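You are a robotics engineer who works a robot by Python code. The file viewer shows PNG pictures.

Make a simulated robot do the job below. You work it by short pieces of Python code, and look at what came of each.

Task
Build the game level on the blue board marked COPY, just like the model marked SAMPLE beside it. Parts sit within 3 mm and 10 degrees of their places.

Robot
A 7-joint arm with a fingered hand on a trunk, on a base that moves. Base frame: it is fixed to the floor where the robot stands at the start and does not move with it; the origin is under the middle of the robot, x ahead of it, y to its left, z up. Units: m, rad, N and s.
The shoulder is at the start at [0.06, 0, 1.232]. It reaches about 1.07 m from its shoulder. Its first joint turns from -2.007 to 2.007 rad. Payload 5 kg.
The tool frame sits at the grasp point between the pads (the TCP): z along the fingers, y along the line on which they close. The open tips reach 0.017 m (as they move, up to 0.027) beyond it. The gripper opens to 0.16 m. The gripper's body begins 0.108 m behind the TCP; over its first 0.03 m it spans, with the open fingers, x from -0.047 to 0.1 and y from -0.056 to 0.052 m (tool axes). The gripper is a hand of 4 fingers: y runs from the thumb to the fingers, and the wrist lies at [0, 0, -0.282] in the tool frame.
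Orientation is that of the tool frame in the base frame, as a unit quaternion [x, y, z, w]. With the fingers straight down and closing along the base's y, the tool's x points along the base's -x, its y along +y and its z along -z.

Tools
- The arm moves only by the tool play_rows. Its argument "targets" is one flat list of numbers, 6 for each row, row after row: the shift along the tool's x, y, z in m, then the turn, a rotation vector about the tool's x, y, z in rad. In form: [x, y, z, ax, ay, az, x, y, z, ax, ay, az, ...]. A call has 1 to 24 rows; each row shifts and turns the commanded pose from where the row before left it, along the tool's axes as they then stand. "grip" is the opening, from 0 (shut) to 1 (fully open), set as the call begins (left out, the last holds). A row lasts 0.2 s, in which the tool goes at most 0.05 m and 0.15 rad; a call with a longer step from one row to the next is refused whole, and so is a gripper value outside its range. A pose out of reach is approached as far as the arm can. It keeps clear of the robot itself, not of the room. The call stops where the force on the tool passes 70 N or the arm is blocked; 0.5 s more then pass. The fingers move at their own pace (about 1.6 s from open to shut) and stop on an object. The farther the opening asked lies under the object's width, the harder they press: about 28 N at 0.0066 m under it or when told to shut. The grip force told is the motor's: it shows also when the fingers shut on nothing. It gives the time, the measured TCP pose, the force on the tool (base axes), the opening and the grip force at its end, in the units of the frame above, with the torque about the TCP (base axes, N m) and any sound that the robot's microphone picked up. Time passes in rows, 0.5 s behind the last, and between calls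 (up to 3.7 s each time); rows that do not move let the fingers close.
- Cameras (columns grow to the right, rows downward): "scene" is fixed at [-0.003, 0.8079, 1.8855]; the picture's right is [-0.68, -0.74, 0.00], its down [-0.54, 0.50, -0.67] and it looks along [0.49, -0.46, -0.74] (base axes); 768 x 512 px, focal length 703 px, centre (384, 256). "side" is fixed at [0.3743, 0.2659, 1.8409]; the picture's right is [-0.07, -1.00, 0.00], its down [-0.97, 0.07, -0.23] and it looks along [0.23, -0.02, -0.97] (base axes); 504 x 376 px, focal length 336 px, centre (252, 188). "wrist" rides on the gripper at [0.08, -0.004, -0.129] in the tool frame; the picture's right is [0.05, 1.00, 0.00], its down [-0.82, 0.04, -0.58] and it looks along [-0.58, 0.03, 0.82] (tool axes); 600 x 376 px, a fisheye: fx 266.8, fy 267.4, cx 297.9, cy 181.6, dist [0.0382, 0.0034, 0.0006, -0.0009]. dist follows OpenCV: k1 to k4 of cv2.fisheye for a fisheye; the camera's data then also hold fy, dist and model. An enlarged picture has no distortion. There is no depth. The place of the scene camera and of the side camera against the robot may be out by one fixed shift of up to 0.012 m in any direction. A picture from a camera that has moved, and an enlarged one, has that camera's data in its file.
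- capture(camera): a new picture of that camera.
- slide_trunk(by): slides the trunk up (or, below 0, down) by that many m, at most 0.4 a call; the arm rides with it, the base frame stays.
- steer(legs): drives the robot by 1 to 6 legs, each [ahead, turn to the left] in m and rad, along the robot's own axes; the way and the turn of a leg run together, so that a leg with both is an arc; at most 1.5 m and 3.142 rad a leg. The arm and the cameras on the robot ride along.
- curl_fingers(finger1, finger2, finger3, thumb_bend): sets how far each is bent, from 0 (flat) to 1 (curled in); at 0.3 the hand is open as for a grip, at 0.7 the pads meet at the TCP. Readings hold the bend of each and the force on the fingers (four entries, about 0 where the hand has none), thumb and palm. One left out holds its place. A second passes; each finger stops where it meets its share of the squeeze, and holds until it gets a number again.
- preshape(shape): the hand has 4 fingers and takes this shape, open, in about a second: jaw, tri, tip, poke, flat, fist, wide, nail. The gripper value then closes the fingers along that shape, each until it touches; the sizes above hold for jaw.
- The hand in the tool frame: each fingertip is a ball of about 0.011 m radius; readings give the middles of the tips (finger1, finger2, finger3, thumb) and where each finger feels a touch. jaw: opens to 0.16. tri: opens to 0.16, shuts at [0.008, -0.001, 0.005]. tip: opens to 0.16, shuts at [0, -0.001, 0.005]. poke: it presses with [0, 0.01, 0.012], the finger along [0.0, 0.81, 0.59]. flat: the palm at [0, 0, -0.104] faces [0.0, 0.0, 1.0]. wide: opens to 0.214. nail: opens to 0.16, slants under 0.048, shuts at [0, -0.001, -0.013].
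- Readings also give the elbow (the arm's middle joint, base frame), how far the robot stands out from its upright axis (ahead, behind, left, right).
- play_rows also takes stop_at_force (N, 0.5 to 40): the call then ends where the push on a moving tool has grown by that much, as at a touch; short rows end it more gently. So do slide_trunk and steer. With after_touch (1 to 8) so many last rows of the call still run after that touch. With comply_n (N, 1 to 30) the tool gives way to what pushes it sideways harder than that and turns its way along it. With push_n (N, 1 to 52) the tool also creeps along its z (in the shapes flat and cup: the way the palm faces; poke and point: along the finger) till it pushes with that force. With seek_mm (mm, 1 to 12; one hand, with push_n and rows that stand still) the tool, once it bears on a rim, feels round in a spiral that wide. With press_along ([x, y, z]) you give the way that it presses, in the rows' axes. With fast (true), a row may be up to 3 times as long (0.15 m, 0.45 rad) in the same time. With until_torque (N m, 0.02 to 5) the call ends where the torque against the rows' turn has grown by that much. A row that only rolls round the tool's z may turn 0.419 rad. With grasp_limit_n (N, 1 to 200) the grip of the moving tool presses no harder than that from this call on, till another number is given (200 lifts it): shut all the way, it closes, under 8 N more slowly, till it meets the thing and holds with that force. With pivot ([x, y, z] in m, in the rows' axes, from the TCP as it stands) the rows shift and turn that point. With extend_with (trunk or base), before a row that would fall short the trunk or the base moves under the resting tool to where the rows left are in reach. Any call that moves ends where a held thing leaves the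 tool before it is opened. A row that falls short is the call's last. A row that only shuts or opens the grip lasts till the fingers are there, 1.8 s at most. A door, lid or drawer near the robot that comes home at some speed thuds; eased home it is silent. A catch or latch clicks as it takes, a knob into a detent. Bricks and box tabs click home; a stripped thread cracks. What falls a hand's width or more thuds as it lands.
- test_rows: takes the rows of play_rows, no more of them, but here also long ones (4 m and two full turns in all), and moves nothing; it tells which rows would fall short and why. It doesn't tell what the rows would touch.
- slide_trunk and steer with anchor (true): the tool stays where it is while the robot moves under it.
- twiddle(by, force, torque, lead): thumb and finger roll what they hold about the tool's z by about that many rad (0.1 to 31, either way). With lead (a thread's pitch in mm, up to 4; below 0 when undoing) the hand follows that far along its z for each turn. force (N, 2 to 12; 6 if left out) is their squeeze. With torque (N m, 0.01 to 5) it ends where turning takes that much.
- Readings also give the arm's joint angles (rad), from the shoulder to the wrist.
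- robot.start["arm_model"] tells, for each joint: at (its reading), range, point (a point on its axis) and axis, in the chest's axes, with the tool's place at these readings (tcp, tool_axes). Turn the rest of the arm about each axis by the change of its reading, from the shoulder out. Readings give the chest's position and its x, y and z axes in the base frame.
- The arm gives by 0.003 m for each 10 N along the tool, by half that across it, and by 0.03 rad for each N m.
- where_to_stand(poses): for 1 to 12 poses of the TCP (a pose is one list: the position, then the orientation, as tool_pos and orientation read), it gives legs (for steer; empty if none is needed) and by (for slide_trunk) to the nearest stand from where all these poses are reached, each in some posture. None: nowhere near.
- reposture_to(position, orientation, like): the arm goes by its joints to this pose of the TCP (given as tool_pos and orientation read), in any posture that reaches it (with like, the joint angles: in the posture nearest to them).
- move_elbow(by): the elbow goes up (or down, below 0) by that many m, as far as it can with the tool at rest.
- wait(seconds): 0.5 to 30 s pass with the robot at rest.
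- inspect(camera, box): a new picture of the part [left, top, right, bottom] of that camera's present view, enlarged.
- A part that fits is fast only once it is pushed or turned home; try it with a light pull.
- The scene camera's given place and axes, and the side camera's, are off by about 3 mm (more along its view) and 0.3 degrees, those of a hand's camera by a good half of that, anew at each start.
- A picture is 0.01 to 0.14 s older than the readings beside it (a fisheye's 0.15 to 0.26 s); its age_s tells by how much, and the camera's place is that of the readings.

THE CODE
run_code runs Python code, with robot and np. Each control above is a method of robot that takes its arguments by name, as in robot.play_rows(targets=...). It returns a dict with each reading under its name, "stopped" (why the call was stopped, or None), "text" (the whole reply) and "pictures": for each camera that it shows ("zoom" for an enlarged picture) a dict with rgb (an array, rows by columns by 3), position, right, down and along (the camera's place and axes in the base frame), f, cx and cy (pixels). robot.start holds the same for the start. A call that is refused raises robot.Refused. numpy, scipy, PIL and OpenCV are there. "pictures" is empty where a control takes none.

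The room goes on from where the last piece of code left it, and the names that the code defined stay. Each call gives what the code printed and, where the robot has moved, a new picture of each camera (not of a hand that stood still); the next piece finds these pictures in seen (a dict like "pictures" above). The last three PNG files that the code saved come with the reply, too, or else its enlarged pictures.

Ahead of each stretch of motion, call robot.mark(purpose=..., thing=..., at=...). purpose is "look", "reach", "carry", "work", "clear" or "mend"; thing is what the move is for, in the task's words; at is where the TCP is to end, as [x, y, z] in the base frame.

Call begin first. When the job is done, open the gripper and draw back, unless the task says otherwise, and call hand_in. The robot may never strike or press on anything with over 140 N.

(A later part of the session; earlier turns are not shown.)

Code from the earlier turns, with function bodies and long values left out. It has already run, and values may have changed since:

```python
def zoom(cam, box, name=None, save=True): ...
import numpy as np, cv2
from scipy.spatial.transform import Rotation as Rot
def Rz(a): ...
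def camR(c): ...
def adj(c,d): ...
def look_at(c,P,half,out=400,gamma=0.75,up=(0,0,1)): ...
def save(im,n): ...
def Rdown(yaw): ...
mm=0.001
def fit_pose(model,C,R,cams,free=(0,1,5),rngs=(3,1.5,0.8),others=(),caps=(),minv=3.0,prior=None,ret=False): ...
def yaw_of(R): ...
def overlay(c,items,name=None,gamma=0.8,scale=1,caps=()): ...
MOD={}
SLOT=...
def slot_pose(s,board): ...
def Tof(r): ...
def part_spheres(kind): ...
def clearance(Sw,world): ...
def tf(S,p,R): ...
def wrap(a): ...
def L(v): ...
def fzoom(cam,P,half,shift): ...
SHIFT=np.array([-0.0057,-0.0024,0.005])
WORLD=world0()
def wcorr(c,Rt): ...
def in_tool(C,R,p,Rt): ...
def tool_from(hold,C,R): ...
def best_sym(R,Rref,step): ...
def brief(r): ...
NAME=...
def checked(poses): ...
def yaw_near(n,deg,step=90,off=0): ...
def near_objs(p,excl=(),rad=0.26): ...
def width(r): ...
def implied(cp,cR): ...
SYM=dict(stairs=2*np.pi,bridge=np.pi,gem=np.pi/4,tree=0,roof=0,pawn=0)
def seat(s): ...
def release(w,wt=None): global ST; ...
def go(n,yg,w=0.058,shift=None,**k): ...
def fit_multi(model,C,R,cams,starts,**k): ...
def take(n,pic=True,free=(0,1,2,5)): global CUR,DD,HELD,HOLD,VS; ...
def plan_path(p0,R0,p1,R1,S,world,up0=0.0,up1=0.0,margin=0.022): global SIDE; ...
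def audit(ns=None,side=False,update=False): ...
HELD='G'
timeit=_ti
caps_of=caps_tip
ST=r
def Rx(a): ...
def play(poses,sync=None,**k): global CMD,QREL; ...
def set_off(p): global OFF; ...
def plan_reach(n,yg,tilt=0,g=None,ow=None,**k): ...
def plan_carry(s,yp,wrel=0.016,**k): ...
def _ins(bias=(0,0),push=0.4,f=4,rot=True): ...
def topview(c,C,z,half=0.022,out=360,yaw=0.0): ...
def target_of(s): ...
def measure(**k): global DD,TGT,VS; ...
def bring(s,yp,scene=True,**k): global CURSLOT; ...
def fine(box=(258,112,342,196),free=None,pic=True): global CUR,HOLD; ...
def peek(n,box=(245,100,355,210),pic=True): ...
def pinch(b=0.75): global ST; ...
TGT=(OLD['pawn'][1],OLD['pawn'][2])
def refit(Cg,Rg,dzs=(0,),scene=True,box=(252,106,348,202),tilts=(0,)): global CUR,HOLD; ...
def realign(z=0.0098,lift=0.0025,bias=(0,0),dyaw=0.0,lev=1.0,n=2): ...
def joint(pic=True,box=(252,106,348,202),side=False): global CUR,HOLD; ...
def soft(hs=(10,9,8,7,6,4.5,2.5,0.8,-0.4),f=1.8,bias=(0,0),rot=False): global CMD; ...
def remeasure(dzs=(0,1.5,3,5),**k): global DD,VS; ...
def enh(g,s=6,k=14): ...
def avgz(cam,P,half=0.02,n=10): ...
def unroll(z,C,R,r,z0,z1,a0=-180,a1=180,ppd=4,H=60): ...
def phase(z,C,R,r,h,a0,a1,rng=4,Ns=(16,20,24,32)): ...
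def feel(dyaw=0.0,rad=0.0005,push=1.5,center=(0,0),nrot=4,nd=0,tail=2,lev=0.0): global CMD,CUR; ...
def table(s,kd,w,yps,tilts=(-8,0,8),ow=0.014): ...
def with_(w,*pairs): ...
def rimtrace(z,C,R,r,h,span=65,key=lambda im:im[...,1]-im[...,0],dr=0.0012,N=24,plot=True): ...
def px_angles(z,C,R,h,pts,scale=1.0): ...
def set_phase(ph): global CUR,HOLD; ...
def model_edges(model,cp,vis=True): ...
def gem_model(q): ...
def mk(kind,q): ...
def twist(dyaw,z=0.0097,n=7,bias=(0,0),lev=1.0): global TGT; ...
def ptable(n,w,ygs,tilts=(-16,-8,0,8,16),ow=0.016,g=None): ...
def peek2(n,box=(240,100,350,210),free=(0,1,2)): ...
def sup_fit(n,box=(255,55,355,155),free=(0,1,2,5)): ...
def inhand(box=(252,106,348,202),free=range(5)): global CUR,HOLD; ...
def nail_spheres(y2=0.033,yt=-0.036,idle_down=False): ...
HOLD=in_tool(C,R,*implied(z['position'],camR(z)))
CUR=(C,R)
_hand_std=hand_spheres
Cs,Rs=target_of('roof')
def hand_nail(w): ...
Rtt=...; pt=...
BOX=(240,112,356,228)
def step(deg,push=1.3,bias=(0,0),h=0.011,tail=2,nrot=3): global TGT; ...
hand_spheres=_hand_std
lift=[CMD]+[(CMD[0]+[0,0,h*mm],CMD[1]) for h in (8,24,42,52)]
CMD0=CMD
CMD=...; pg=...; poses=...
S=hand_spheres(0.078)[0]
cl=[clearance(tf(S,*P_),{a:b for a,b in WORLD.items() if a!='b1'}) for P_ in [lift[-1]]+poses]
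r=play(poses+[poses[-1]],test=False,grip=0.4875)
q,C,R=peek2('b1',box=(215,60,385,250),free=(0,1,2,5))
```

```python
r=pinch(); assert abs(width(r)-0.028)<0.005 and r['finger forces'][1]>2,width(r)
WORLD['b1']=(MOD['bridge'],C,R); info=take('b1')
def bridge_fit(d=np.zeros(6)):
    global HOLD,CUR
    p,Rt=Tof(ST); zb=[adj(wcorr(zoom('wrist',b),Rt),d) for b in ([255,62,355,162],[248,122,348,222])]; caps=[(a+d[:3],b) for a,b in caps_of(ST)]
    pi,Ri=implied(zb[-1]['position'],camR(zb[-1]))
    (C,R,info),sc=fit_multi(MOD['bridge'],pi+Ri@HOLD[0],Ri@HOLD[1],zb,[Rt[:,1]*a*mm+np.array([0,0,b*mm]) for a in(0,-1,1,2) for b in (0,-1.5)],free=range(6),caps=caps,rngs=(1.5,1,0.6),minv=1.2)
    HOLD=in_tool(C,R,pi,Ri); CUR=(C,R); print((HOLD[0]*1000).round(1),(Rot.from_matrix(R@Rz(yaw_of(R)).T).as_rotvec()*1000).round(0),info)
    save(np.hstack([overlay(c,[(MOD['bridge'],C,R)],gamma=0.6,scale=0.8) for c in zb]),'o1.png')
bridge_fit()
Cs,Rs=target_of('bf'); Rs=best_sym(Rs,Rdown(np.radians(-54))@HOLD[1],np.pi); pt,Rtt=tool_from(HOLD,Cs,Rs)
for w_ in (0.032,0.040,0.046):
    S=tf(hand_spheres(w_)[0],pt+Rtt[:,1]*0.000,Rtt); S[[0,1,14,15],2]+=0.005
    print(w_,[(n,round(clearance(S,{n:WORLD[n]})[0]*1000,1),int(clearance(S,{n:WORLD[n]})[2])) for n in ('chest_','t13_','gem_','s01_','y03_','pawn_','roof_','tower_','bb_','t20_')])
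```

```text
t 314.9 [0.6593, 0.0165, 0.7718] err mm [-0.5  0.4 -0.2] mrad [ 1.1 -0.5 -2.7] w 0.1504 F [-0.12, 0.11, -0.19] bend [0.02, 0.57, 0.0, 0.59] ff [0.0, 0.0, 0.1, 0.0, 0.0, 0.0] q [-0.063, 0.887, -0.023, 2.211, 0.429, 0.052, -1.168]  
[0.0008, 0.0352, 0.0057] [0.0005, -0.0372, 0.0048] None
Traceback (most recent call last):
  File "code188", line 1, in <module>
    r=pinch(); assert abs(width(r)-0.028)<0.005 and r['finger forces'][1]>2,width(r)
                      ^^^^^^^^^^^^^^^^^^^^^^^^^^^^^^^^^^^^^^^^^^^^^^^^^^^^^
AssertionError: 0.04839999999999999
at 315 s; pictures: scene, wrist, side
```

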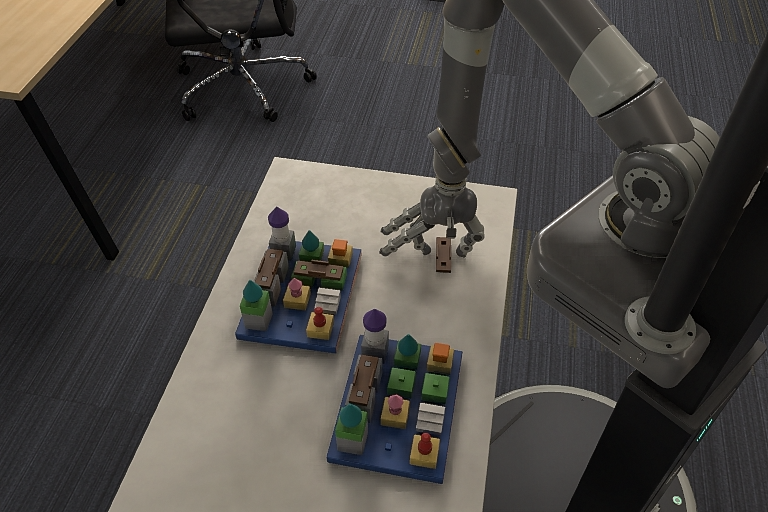

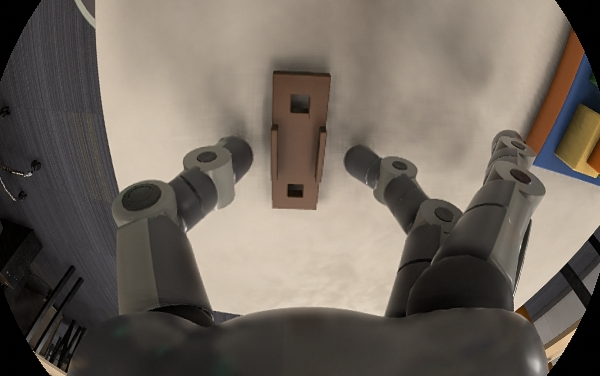

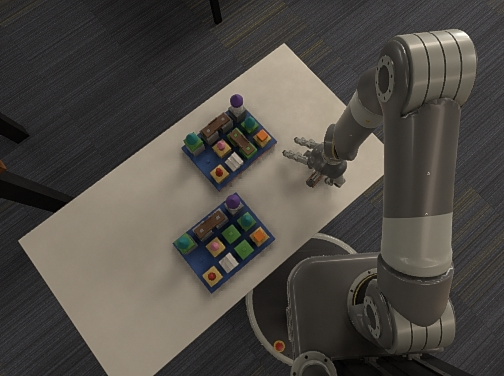

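```python
r=pinch(); assert abs(width(r)-0.028)<0.005 and r['finger forces'][1]>2,width(r)
WORLD['b1']=(MOD['bridge'],C,R); info=take('b1')
def bridge_fit(d=np.zeros(6)):
    global HOLD,CUR
    p,Rt=Tof(ST); zb=[adj(wcorr(zoom('wrist',b),Rt),d) for b in ([255,62,355,162],[248,122,348,222])]; caps=[(a+d[:3],b) for a,b in caps_of(ST)]
    pi,Ri=implied(zb[-1]['position'],camR(zb[-1]))
    (C,R,info),sc=fit_multi(MOD['bridge'],pi+Ri@HOLD[0],Ri@HOLD[1],zb,[Rt[:,1]*a*mm+np.array([0,0,b*mm]) for a in(0,-1,1,2) for b in (0,-1.5)],free=range(6),caps=caps,rngs=(1.5,1,0.6),minv=1.2)
    HOLD=in_tool(C,R,pi,Ri); CUR=(C,R); print((HOLD[0]*1000).round(1),(Rot.from_matrix(R@Rz(yaw_of(R)).T).as_rotvec()*1000).round(0),info)
    save(np.hstack([overlay(c,[(MOD['bridge'],C,R)],gamma=0.6,scale=0.8) for c in zb]),'o1.png')
bridge_fit()
Cs,Rs=target_of('bf'); Rs=best_sym(Rs,Rdown(np.radians(-54))@HOLD[1],np.pi); pt,Rtt=tool_from(HOLD,Cs,Rs)
for w_ in (0.032,0.040,0.046):
    S=tf(hand_spheres(w_)[0],pt+Rtt[:,1]*0.000,Rtt); S[[0,1,14,15],2]+=0.005
    print(w_,[(n,round(clearance(S,{n:WORLD[n]})[0]*1000,1),int(clearance(S,{n:WORLD[n]})[2])) for n in ('chest_','t13_','gem_','s01_','y03_','pawn_','roof_','tower_','bb_','t20_')])
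```

```text
t 316.1 [0.6593, 0.0165, 0.7718] err mm [-0.5  0.4 -0.2] mrad [ 1.1 -0.5 -2.7] w 0.1379 F [-0.13, -0.32, 0.01] bend [0.02, 0.62, 0.0, 0.64] ff [0.0, 3.2, 0.0, 0.0, 3.1, 0.0] q [-0.063, 0.887, -0.023, 2.211, 0.429, 0.052, -1.168]  
[-0.0005, 0.028, 0.0053] [0.0001, -0.0245, 0.0042] [None, [0.0002, 0.0194, 0.0052], None, [-0.0002, -0.0126, 0.0038]]
moved [ 1.7  0.9 -0.1] [ 0.  0. -5.] {'n': [21, 77, 0, 0, 0, 24, 101], 'med': 0.047, 'inl': 199, 'sc': np.float64(164.2)} hold [ 0.6  2.4 21.2]
[ 0.7  2.4 21.1] [-8.  8. -0.] {'n': [101, 79], 'med': 0.057, 'inl': 160, 'sc': np.float64(129.5)}
0.032 [('chest_', np.float64(9.5), 3), ('t13_', np.float64(13.2), 3), ('gem_', np.float64(12.8), 19), ('s01_', np.float64(13.5), 14), ('y03_', np.float64(16.4), 0), ('pawn_', np.float64(45.1), 22), ('roof_', np.float64(28.5), 34), ('tower_', np.float64(34.8), 33), ('bb_', np.float64(64.5), 19), ('t20_', np.float64(73.9), 22)]
0.04 [('chest_', np.float64(7.6), 2), ('t13_', np.float64(11.1), 3), ('gem_', np.float64(10.9), 17), ('s01_', np.float64(12.4), 14), ('y03_', np.float64(14.3), 0), ('pawn_', np.float64(44.8), 22), ('roof_', np.float64(28.5), 34), ('tower_', np.float64(34.8), 33), ('bb_', np.float64(64.6), 19), ('t20_', np.float64(73.7), 22)]
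0.046 [('chest_', np.float64(6.2), 2), ('t13_', np.float64(9.7), 2), ('gem_', np.float64(9.6), 17), ('s01_', np.float64(11.9), 14), ('y03_', np.float64(13.0), 0), ('pawn_', np.float64(44.6), 22), ('roof_', np.float64(28.5), 34), ('tower_', np.float64(34.8), 33), ('bb_', np.float64(64.7), 19), ('t20_', np.float64(73.6), 22)]
at 316 s; pictures: scene, wrist, side, o1.png
```

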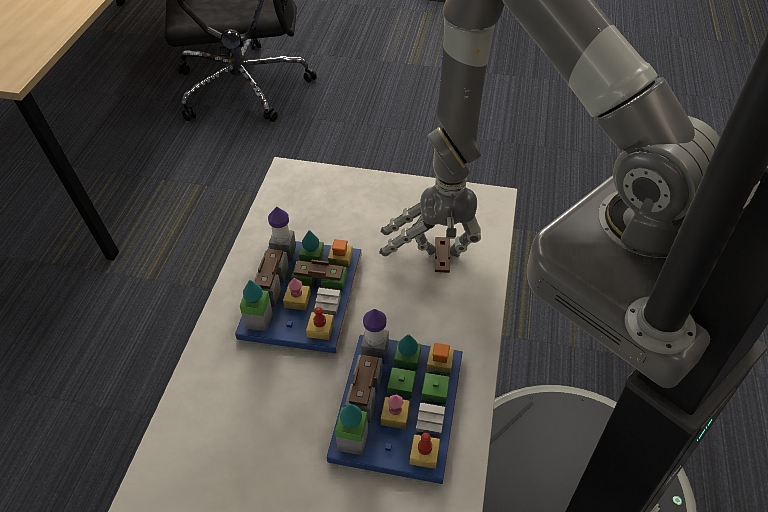

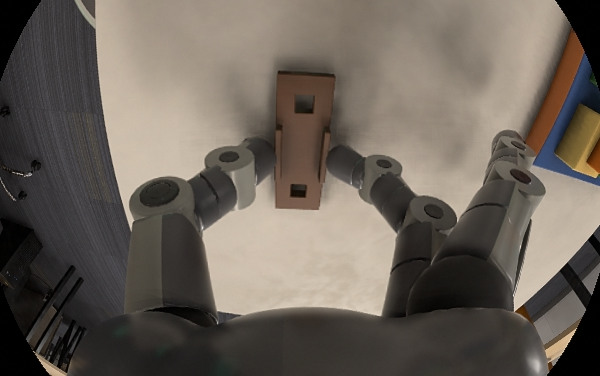

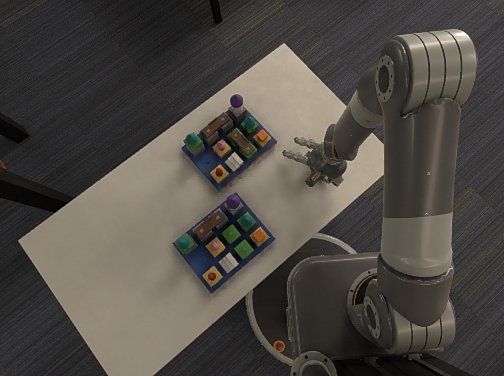

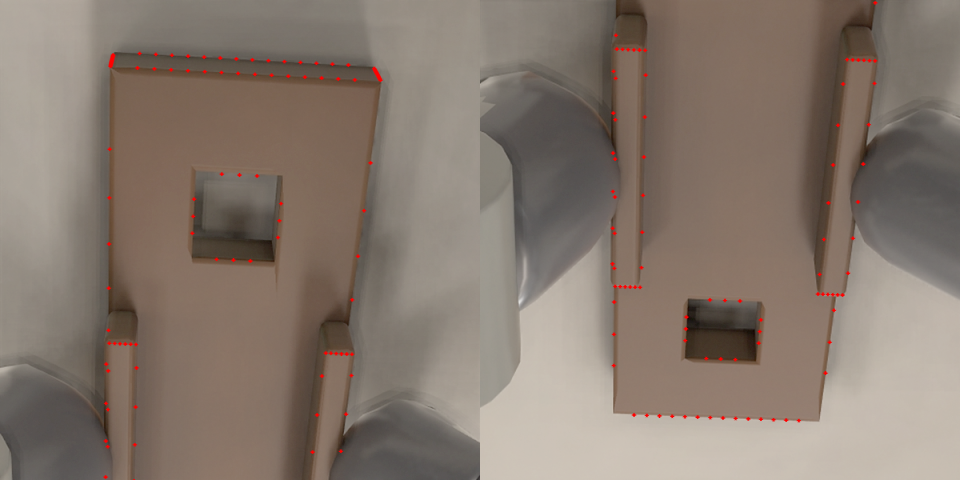

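```python
CURSLOT='bf'; HOLD=(HOLD[0]+[0,0.0012,0.0005],HOLD[1])
poses,pe=plan_carry('bf',-54,target=target_of('bf'),up0=0.015,up1=0.04,margin=0.03,wrel=0.012)
S=np.vstack([hand_spheres(0.034)[0],tf(part_spheres(HELD),*HOLD)])
cl=[clearance(tf(S,*P_),WORLD) for P_ in poses]; print([(round(c[0]*1000),c[1]) for c in cl]); print([(P_[0]-poses[-1][0]).round(3).tolist() for P_ in poses[-6:]])
assert min(c[0] for c in cl[:-3])>0.02
robot.mark(purpose='carry',thing=NAME[HELD],at=L(pe))
r=play(poses+[poses[-1]]*3,test=False); brief(r); assert not r['stopped']
measure(scene=True)
```

```text
carry bf yaw -53.8 h (0.04, 0.1, 0.05) rows 18 zmax 0.904 seat clearance (np.float64(0.007753755280552709), 'chest_', np.int64(2))
  end (np.float64(0.007260764709965584), 'chest_', np.int64(2))
[(47, 'SB'), (54, 'SB'), (69, 'SB'), (85, 'SB'), (96, 'S_chest'), (100, 'S_chest'), (89, 'trunk'), (76, 'trunk'), (62, 'trunk'), (46, 't13_'), (32, 't13_'), (33, 't13_'), (35, 't13_'), (40, 't13_'), (44, 't13_'), (28, 'gem_'), (10, 'g02_'), (4, 'g02_')]
[[0.02, -0.052, 0.075], [0.006, -0.032, 0.072], [0.001, -0.004, 0.055], [0.0, 0.0, 0.025], [0.0, 0.0, 0.006], [0.0, 0.0, 0.0]]
  raw err mm [-0.7  0.2 -0.2] mrad [ 0.5 -1.5  4.6]
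t 320.4 [0.4468, 0.3036, 0.8293] err mm [-0.4  0.1 -0.1] mrad [ 0.3 -0.9  2.8] w 0.1372 F [0.16, -0.01, -0.26] bend [0.02, 0.61, 0.0, 0.65] ff [0.0, 3.3, 0.0, 0.1, 3.2, 0.0] q [-1.405, 0.742, -0.339, 2.363, 1.176, 0.262, 0.784]  
starts [(700, 986), (705, 988), (714, 945), (699, 991), (700, 985)]
cam [ 0.4  0.5  2.1 -2.2 -0.5 -0. ] 714 945 0.152
 support g02_ [ 0.12 -0.03  0.  ] 3 {'n': [0, 0, 0, 0, 0, 2, 17], 'med': 0.033, 'inl': 22}
 support g12_ [-0.18 -0.13  0.  ] -4 {'n': [22, 45, 0, 0, 0, 0, 12], 'med': 0.032, 'inl': 84}
slip [-0.1 -0.4 -0.2] [ 1. -2.  0.] hold [ 0.6  3.2 21.4]
WRIST uvz [-0.69 -0.18 12.55] rot [-1.7 -1.5 -1.4] {'n': [19, 77, 0, 0, 0, 24, 96], 'med': 0.039, 'inl': 202, 'sc': np.float64(167.1)}
SCENE uvz [-0.26  0.22 12.55] {'n': [136], 'med': 0.169, 'inl': 92}
at 320 s; pictures: scene, wrist, side, o1.png
```

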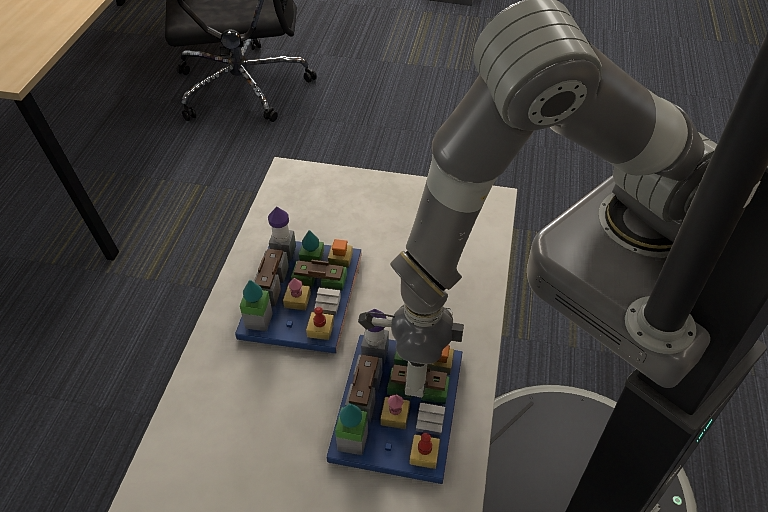

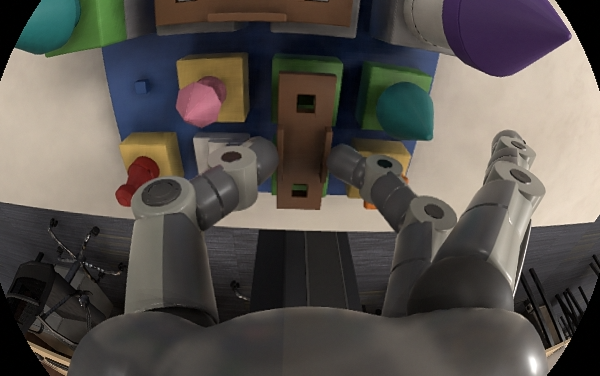

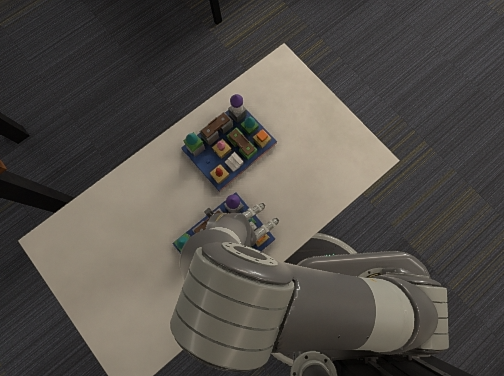

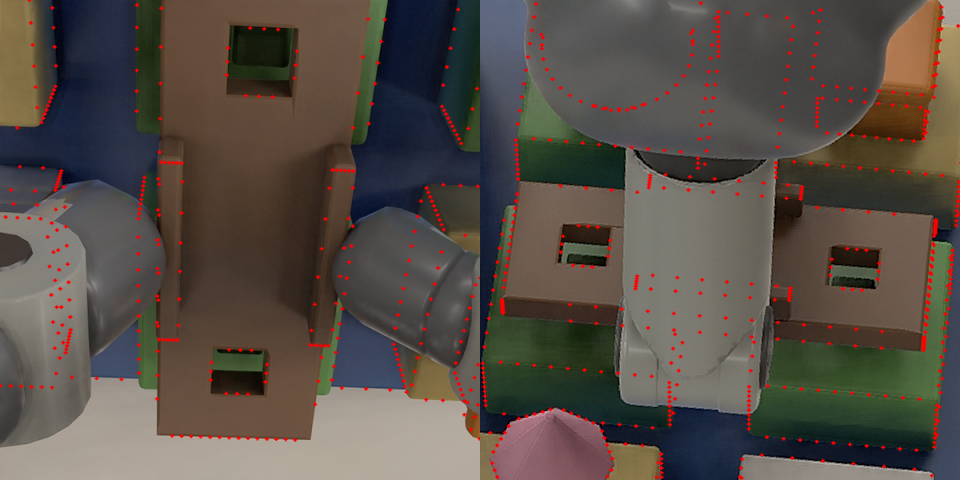

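```python
robot.mark(purpose='carry',thing=NAME[HELD],at=L(tool_from(HOLD,*TGT)[0]))
r=soft(hs=(11,9.6,8.5,7.6,6.8,5.5,3.5,1.5,0.3,-0.5),f=3,rot=True,bias=(-0.1,-0.1)); print(r['finger forces'],r.get('touch'))
measure()
```

```text
t 324.4 [0.4476, 0.3026, 0.8165] err mm [-0.  -0.4  0.1] mrad [-1.9 -0.4  1.4] w 0.1372 F [-0.04, 0.24, 0.83] bend [0.02, 0.62, 0.0, 0.65] ff [0.0, 3.3, 0.0, 0.0, 3.6, 0.1] q [-1.339, 0.766, -0.271, 2.351, 1.244, 0.209, 0.728]  
went down 12.8 of 12.6 [-0.0005, 0.028, 0.0053] [0.0004, -0.0231, 0.0041]
[0.0, 3.3, 0.0, 0.0, 3.6, 0.1] [None, [0.0001, 0.0198, 0.0056], None, [0.0001, -0.0124, 0.0043]]
starts [(702, 964), (699, 967), (338, 595), (370, 660), (663, 911)]
cam [ 1.7 -0.1  1.4  0.1  0.5 -0.4] 702 964 0.167
 support g02_ [ 0.14 -0.3   0.  ] -7 {'n': [0, 0, 0, 0, 0, 12, 22], 'med': 0.085, 'inl': 39}
 support g12_ [0.24 0.02 0.  ] 2 {'n': [23, 47, 0, 0, 2, 0, 23], 'med': 0.054, 'inl': 97}
slip [-0.   0.  -1.1] [0. 4. 1.] hold [ 0.6  3.2 20.3]
WRIST uvz [0.33 0.14 0.61] rot [ 2.1  0.7 -0.1] {'n': [19, 77, 0, 0, 0, 25, 99], 'med': 0.046, 'inl': 207, 'sc': np.float64(172.5)}
SCENE uvz [0.51 0.56 0.61] {'n': [132], 'med': 0.133, 'inl': 90}
at 324 s; pictures: scene, wrist, side, o1.png
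```

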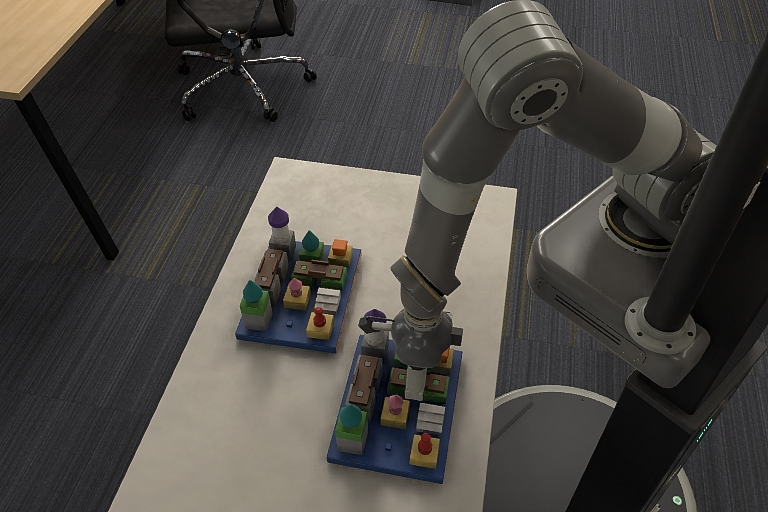

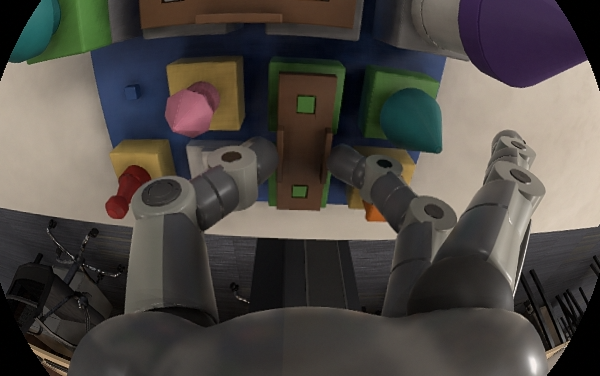

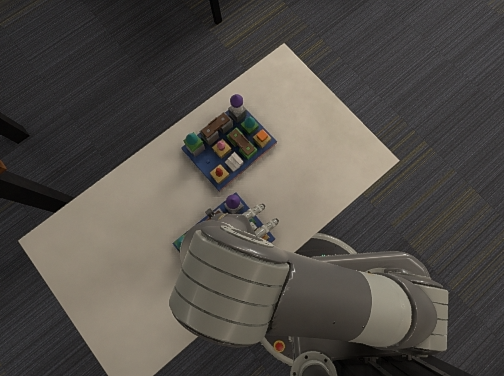

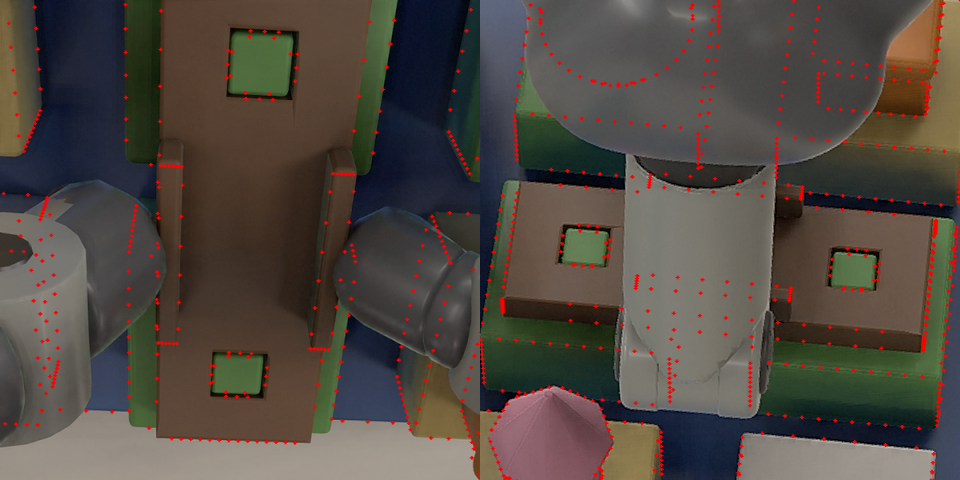

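```python
seat('bf')
pe=np.array([0.60,-0.03,0.96]); Re=Rdown(np.radians(-54))
S=hand_spheres(0.046)[0]
path,b=plan_path(CMD[0],CMD[1],pe,Re,S,WORLD,up0=0.07,up1=0.0,margin=0.04); poses=timeit(path); checked(poses)
cl=[clearance(tf(S,*P_),WORLD) for P_ in poses]; print([(round(c[0]*1000),c[1]) for c in cl]); print([(P_[0]-CMD[0]).round(3).tolist() for P_ in poses[:6]])
assert min(c[0] for c in cl[3:])>0.025
r=release(0.046,0.044); print(r.get('touch')); assert max(r['finger forces'])<1
robot.mark(purpose='clear',thing=NAME['bridge'],at=L(pe))
r=play(poses,test=False); brief(r)
```

```text
[(5, 'bf_'), (21, 'bf_'), (42, 't13_'), (52, 't13_'), (41, 'trunk'), (52, 'trunk'), (74, 'trunk'), (94, 'trunk'), (110, 'trunk'), (122, 'trunk'), (126, 'trunk'), (131, 'trunk'), (133, 'trunk')]
[[0.0, 0.0, 0.008], [0.0, 0.0, 0.031], [0.0, 0.0, 0.069], [0.017, -0.036, 0.088], [0.042, -0.071, 0.1], [0.07, -0.105, 0.111]]
open [-0.0005, 0.0343, 0.006] [-0.0001, -0.0335, 0.0037] [0.0, 0.0, 0.0, 0.0, 0.0, 0.0]
None
  raw err mm [-1.  -0.2 -0.4] mrad [ 4.4 -0.7  1.9]
t 328.6 [0.599, -0.0302, 0.9596] err mm [-0.6 -0.1 -0.2] mrad [ 2.7 -0.4  1.1] w 0.1488 F [0.0, -0.5, -0.2] bend [0.02, 0.58, 0.0, 0.59] ff [0.0, 0.1, 0.1, 0.0, 0.0, 0.0] q [-0.682, 0.387, -0.827, 2.491, 0.527, 0.546, 0.082]
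at 329 s; pictures: scene, wrist, side
```

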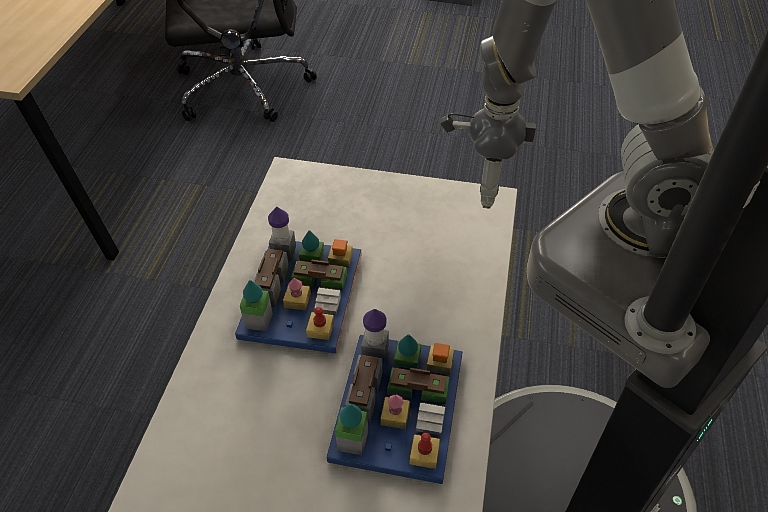

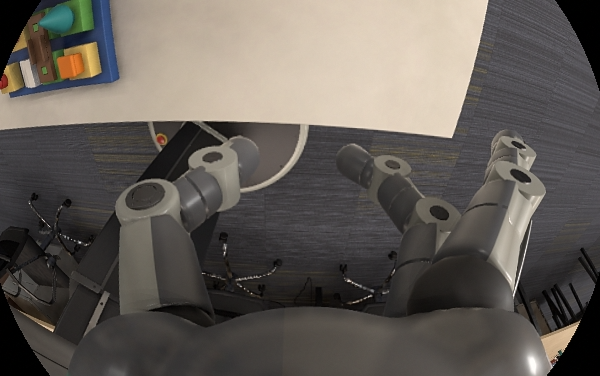

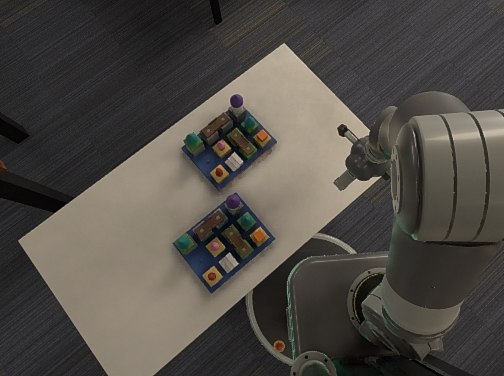

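```python
def fitb(n):
    m,C,R=WORLD[n]; cams=[fzoom(c_,C+[0,0,0.02],0.17,SHIFT) for c_ in('scene','side')]
    C2,R2,info=fit_pose(m,C,R,cams,free=(0,1,5),rngs=(2,1.2,0.8),others=[o for k_,o in near_objs(C,[n],0.2).items()],minv=1.5)
    print(n,'moved',((C2-C)*1000).round(1),'turned %.2f'%np.degrees(wrap(yaw_of(R2)-yaw_of(R))),info); return C2,R2
BC,BS=fitb('CB'),fitb('SB')
def fitp(n,s,B):
    kd=SLOT[s][0]; m=MOD[kd] if kd in MOD else WORLD[n][0]; _,C,R=WORLD[n]; ob=list(near_objs(C,[n],0.15).values())
    cams=[fzoom(c_,C+[0,0,0.02],0.06,SHIFT) for c_ in('scene','side')]; rnd=kd in('tree','roof','pawn')
    C2,R2,info=fit_pose(m,C,R,cams,free=(0,1,2)+(() if rnd else (5,)),rngs=(1.5,1,0.7),others=ob,minv=1.5); Cs,Rs=slot_pose(s,B)
    k=360/np.degrees(SYM[kd]) if SYM.get(kd) else 4
    return (C2-Cs)@B[1]*1000,(0 if rnd else np.degrees(wrap(k*(yaw_of(R2)-yaw_of(Rs)))/k)),info['inl']
for s in SLOT:
    a=fitp(s+'_',s,BC); b=fitp('S_'+s,s,BS)
    print('%-6s %-7s copy'%(s,SLOT[s][0]),a[0].round(1),'%5.1f deg'%a[1],a[2],'| sample',b[0].round(1),'%5.1f'%b[1],b[2],'| diff %.1f mm %.1f deg'%(np.linalg.norm(a[0]-b[0]),a[1]-b[1]))
for cam,fn in (('scene','o1.png'),('side','o2.png')):
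    save(np.hstack([overlay(look_at(fzoom(cam,WORLD[n][1]+[0,0,0.05],0.19,SHIFT),WORLD[n][1]+[0,0,0.05],0.165,850,1.0),[],gamma=0.75) for n in('SB','CB')]),fn)
```

```text
CB moved [0.  0.1 0. ] turned 0.00 {'n': [225, 212], 'med': 0.181, 'inl': 289}
SB moved [0.1 0.2 0. ] turned 0.02 {'n': [101, 110], 'med': 0.328, 'inl': 98}
y00    Y       copy [-0.4 -0.3  0.1]   0.3 deg 125 | sample [-0.2  0.1  0.1]   0.2 154 | diff 0.4 mm 0.0 deg
s01    stairs  copy [ 0.  -0.3 -0.6]   0.3 deg 109 | sample [-0.2  0.   0.2]   0.0 124 | diff 0.9 mm 0.3 deg
g02    G       copy [0.1 0.3 0.4]   0.3 deg 119 | sample [-0.4 -0.2  1.2]   0.3 137 | diff 1.1 mm -0.1 deg
y03    Y       copy [ 0.1  0.4 -0.2]  -0.0 deg 110 | sample [-0.2 -0.   0.3]   0.2 135 | diff 0.7 mm -0.3 deg
y11    Y       copy [-0.3 -0.1 -0.4]   1.0 deg 124 | sample [-0.3 -0.   0.2]   0.3 146 | diff 0.6 mm 0.7 deg
g12    G       copy [-0.2  0.2 -0.2]   0.0 deg 107 | sample [-0.2  0.1  0. ]   0.1 78 | diff 0.2 mm -0.1 deg
g13    G       copy [-0.4 -0.2 -0.1]  -0.2 deg 135 | sample [-0.2 -0.   0.3]   0.3 120 | diff 0.5 mm -0.5 deg
k20    K       copy [-0.4  0.1  0.1]   0.1 deg 86 | sample [-0.2 -0.   0.6]   0.3 92 | diff 0.6 mm -0.2 deg
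k21    K       copy [-0.5 -0.1  0.5]   0.1 deg 106 | sample [-0.3 -0.1  0.7]   0.2 122 | diff 0.3 mm -0.1 deg
k22    K       copy [-0.3 -0.3  0.2]  -0.0 deg 109 | sample [-0.2 -0.1  0.7]   0.2 112 | diff 0.6 mm -0.2 deg
k23    K       copy [ 0.1 -0.3 -0.2]   1.0 deg 107 | sample [-0.1  0.1  0.1]   0.1 110 | diff 0.5 mm 0.9 deg
g20    G       copy [-0.5  0.3  0.3]  -0.6 deg 128 | sample [-0.1  0.2  0.2]   0.4 117 | diff 0.4 mm -1.0 deg
t20    tree    copy [-0.3  0.3  0.7]   0.0 deg 85 | sample [-0.3  0.2  0.9]   0.0 94 | diff 0.2 mm 0.0 deg
t13    tree    copy [-1.  -0.2  0.8]   0.0 deg 92 | sample [-0.3  0.1  0.9]   0.0 99 | diff 0.8 mm 0.0 deg
pawn   pawn    copy [-0.5  0.1  0.3]   0.0 deg 184 | sample [-0.4  0.   0.4]   0.0 187 | diff 0.2 mm 0.0 deg
gem    gem     copy [-0.5 -0.1  0. ]   3.6 deg 138 | sample [-0.3  0.1  0.2]   0.2 178 | diff 0.4 mm 3.4 deg
chest  chest   copy [-0.2  0.6  0. ]  -0.3 deg 86 | sample [-0.1 -0.   0.7]   0.4 103 | diff 1.0 mm -0.8 deg
tower  tower   copy [ 0.  -0.2  0.9]  -8.2 deg 62 | sample [0.3 0.3 0.2] -10.5 76 | diff 0.9 mm 2.2 deg
roof   roof    copy [ 0.3 -0.4  0.1]   0.0 deg 105 | sample [-0.2  0.1  0.5]   0.0 103 | diff 0.8 mm 0.0 deg
bf     bridge  copy [0.3 0.8 0.7]   0.0 deg 205 | sample [-0.4  0.2  1.3]  -0.0 206 | diff 1.1 mm 0.1 deg
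bb     bridge  copy [-1.  -0.1  0.6]   0.0 deg 226 | sample [-0.2  0.1  0.8]   0.3 203 | diff 0.9 mm -0.2 deg
at 329 s; pictures: o1.png, o2.png
```

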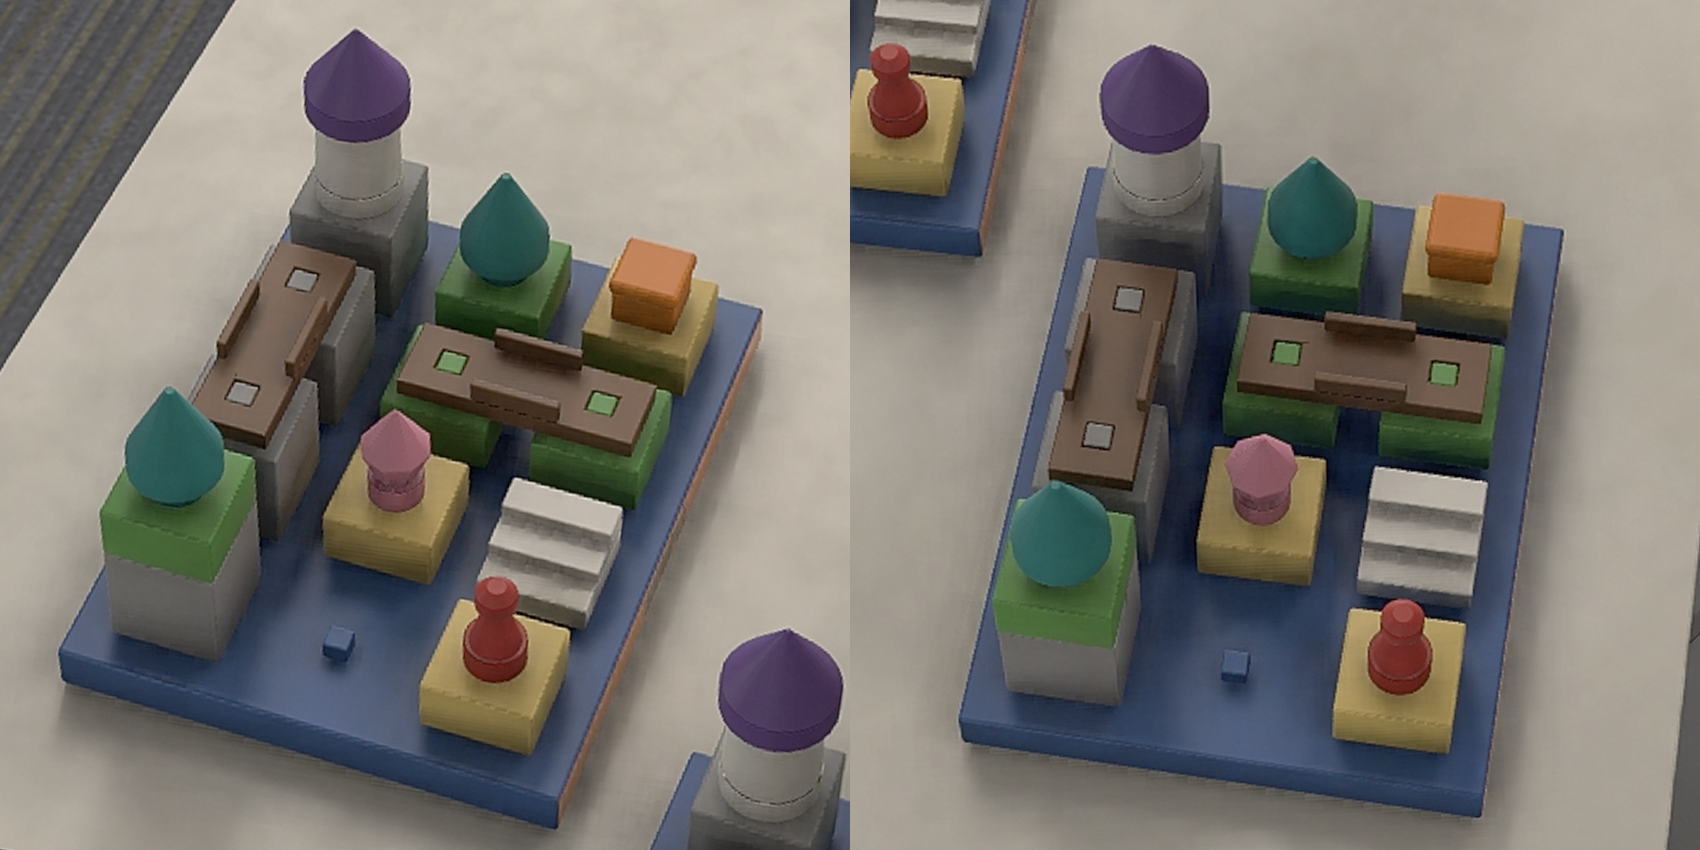

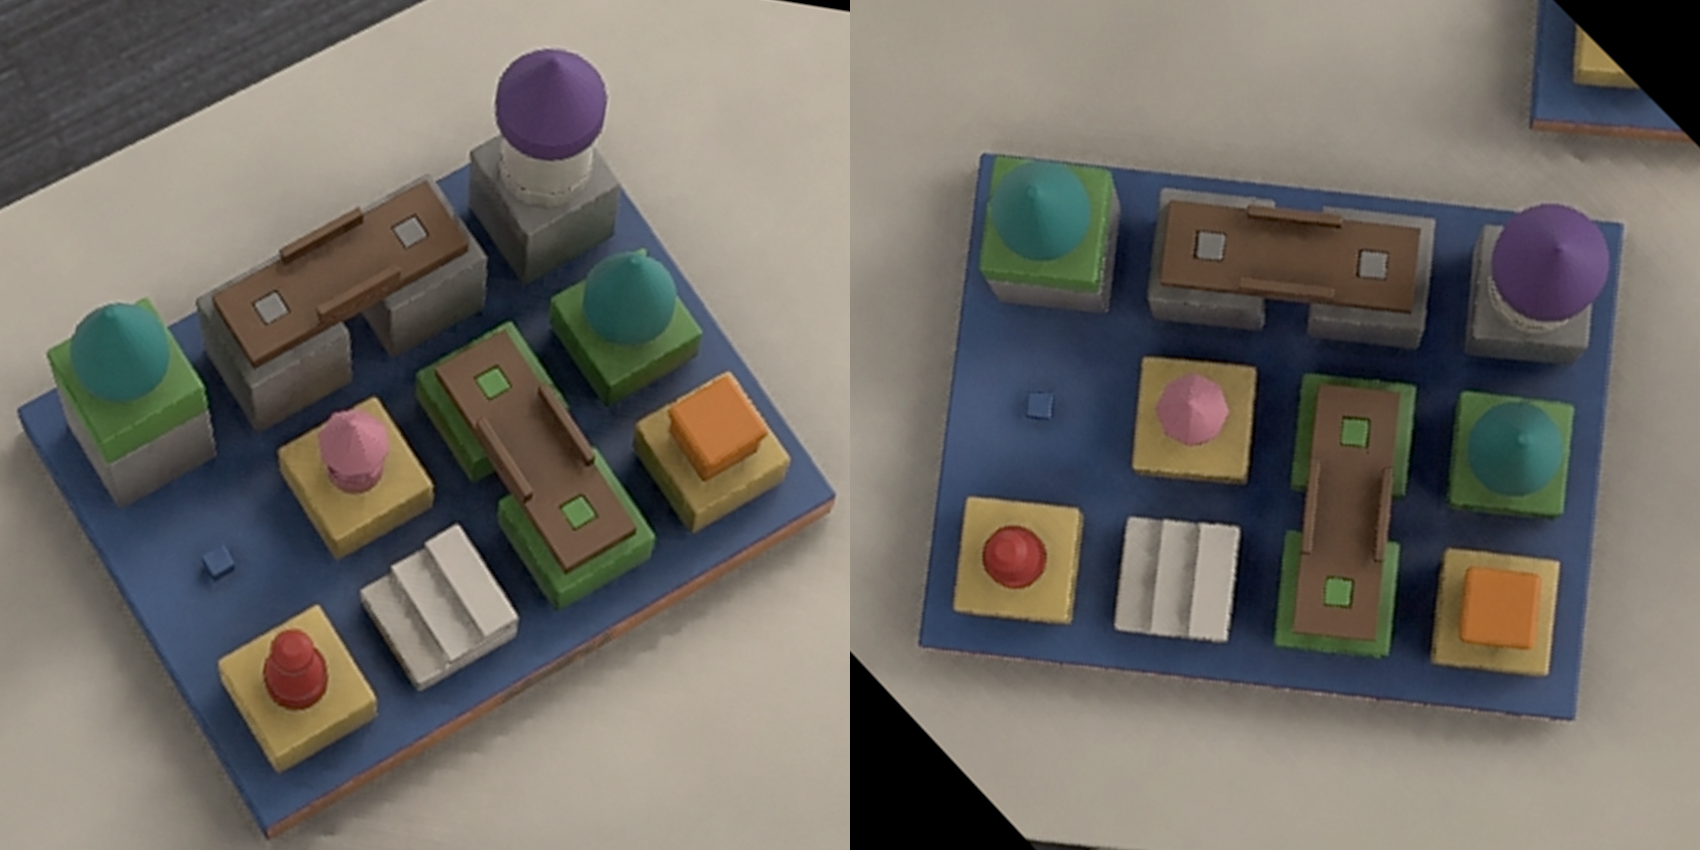

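```python
for s,rings in (('roof',[(20.8,0),(20.8,11.4)]),('tower',[(18.1,0),(18.1,10.8)]),('t13',[(17.95,10.76)]),('t20',[(17.95,10.76)]),('pawn',[(11.87,0),(11.87,11.67)])):
    o=[]
    for n,B in ((s+'_',BC),('S_'+s,BS)):
        m,C,R=WORLD[n]; c=fzoom('scene',C+[0,0,0.015],0.04,SHIFT); m=MOD[SLOT[s][0]]
        C2,R2,info=fit_pose(m,C,B[1],[c],free=(0,1),rngs=(1.5,1,0.6),others=list(near_objs(C,[n],0.15).values()),minv=1.5)
        d=R2.T@(c['position']-C2); a0=np.degrees(np.arctan2(d[1],d[0]))
        o.append([(a,round((p+7.5)%15-7.5,1)) for N,a,p in [phase(c,C2,R2,r_*mm,h*mm,a0-62,a0+62,rng=3,Ns=(24,))[0] for r_,h in rings]])
    print(s,'copy (amp,deg)',o[0],'sample',o[1])
```

```text
roof copy (amp,deg) [(0.058, -1.4), (0.055, -1.7)] sample [(0.057, 0.0), (0.052, 0.1)]
tower copy (amp,deg) [(0.062, -1.7), (0.062, -2.0)] sample [(0.048, 1.0), (0.06, 1.4)]
t13 copy (amp,deg) [(0.045, -0.3)] sample [(0.052, -0.3)]
t20 copy (amp,deg) [(0.055, -2.0)] sample [(0.047, 0.3)]
pawn copy (amp,deg) [(0.022, 0.2), (0.022, 0.6)] sample [(0.014, 0.0), (0.014, 0.3)]
at 329 s; pictures: 1364_zoom.png, 1365_zoom.png, 1366_zoom.png
```

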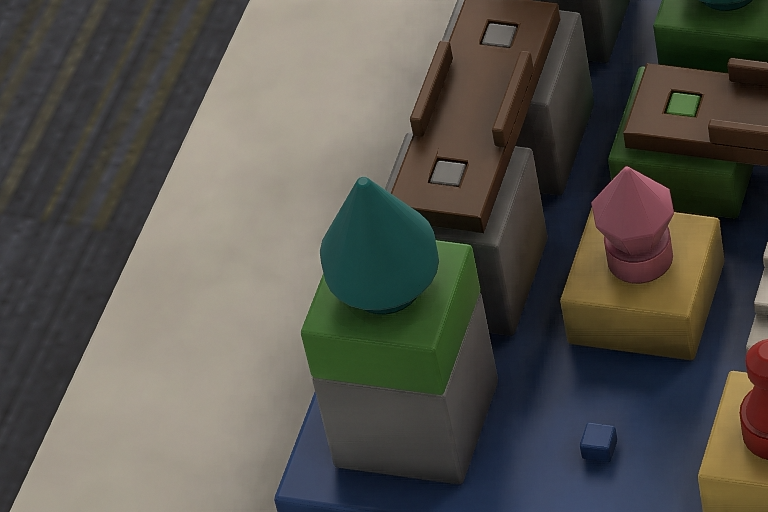

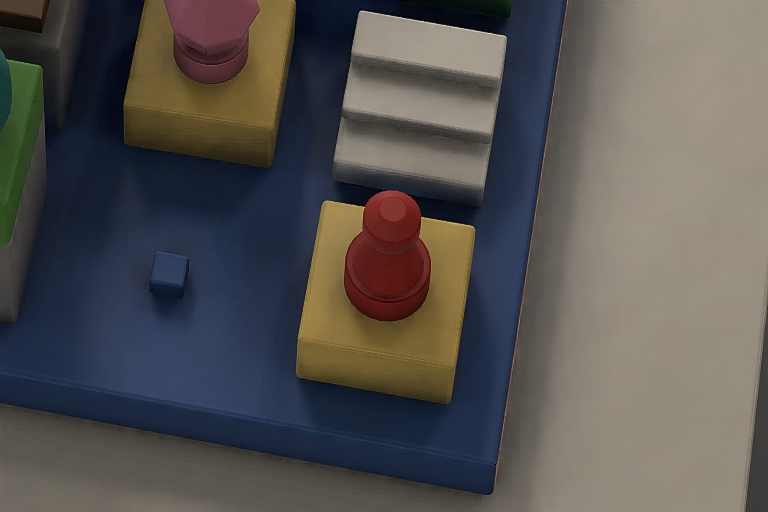

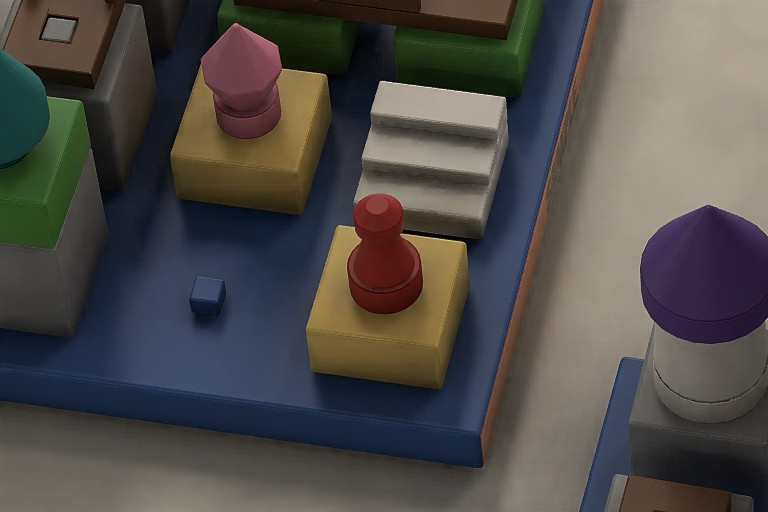

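Request:
hand_in()

```text
Handed in.
```

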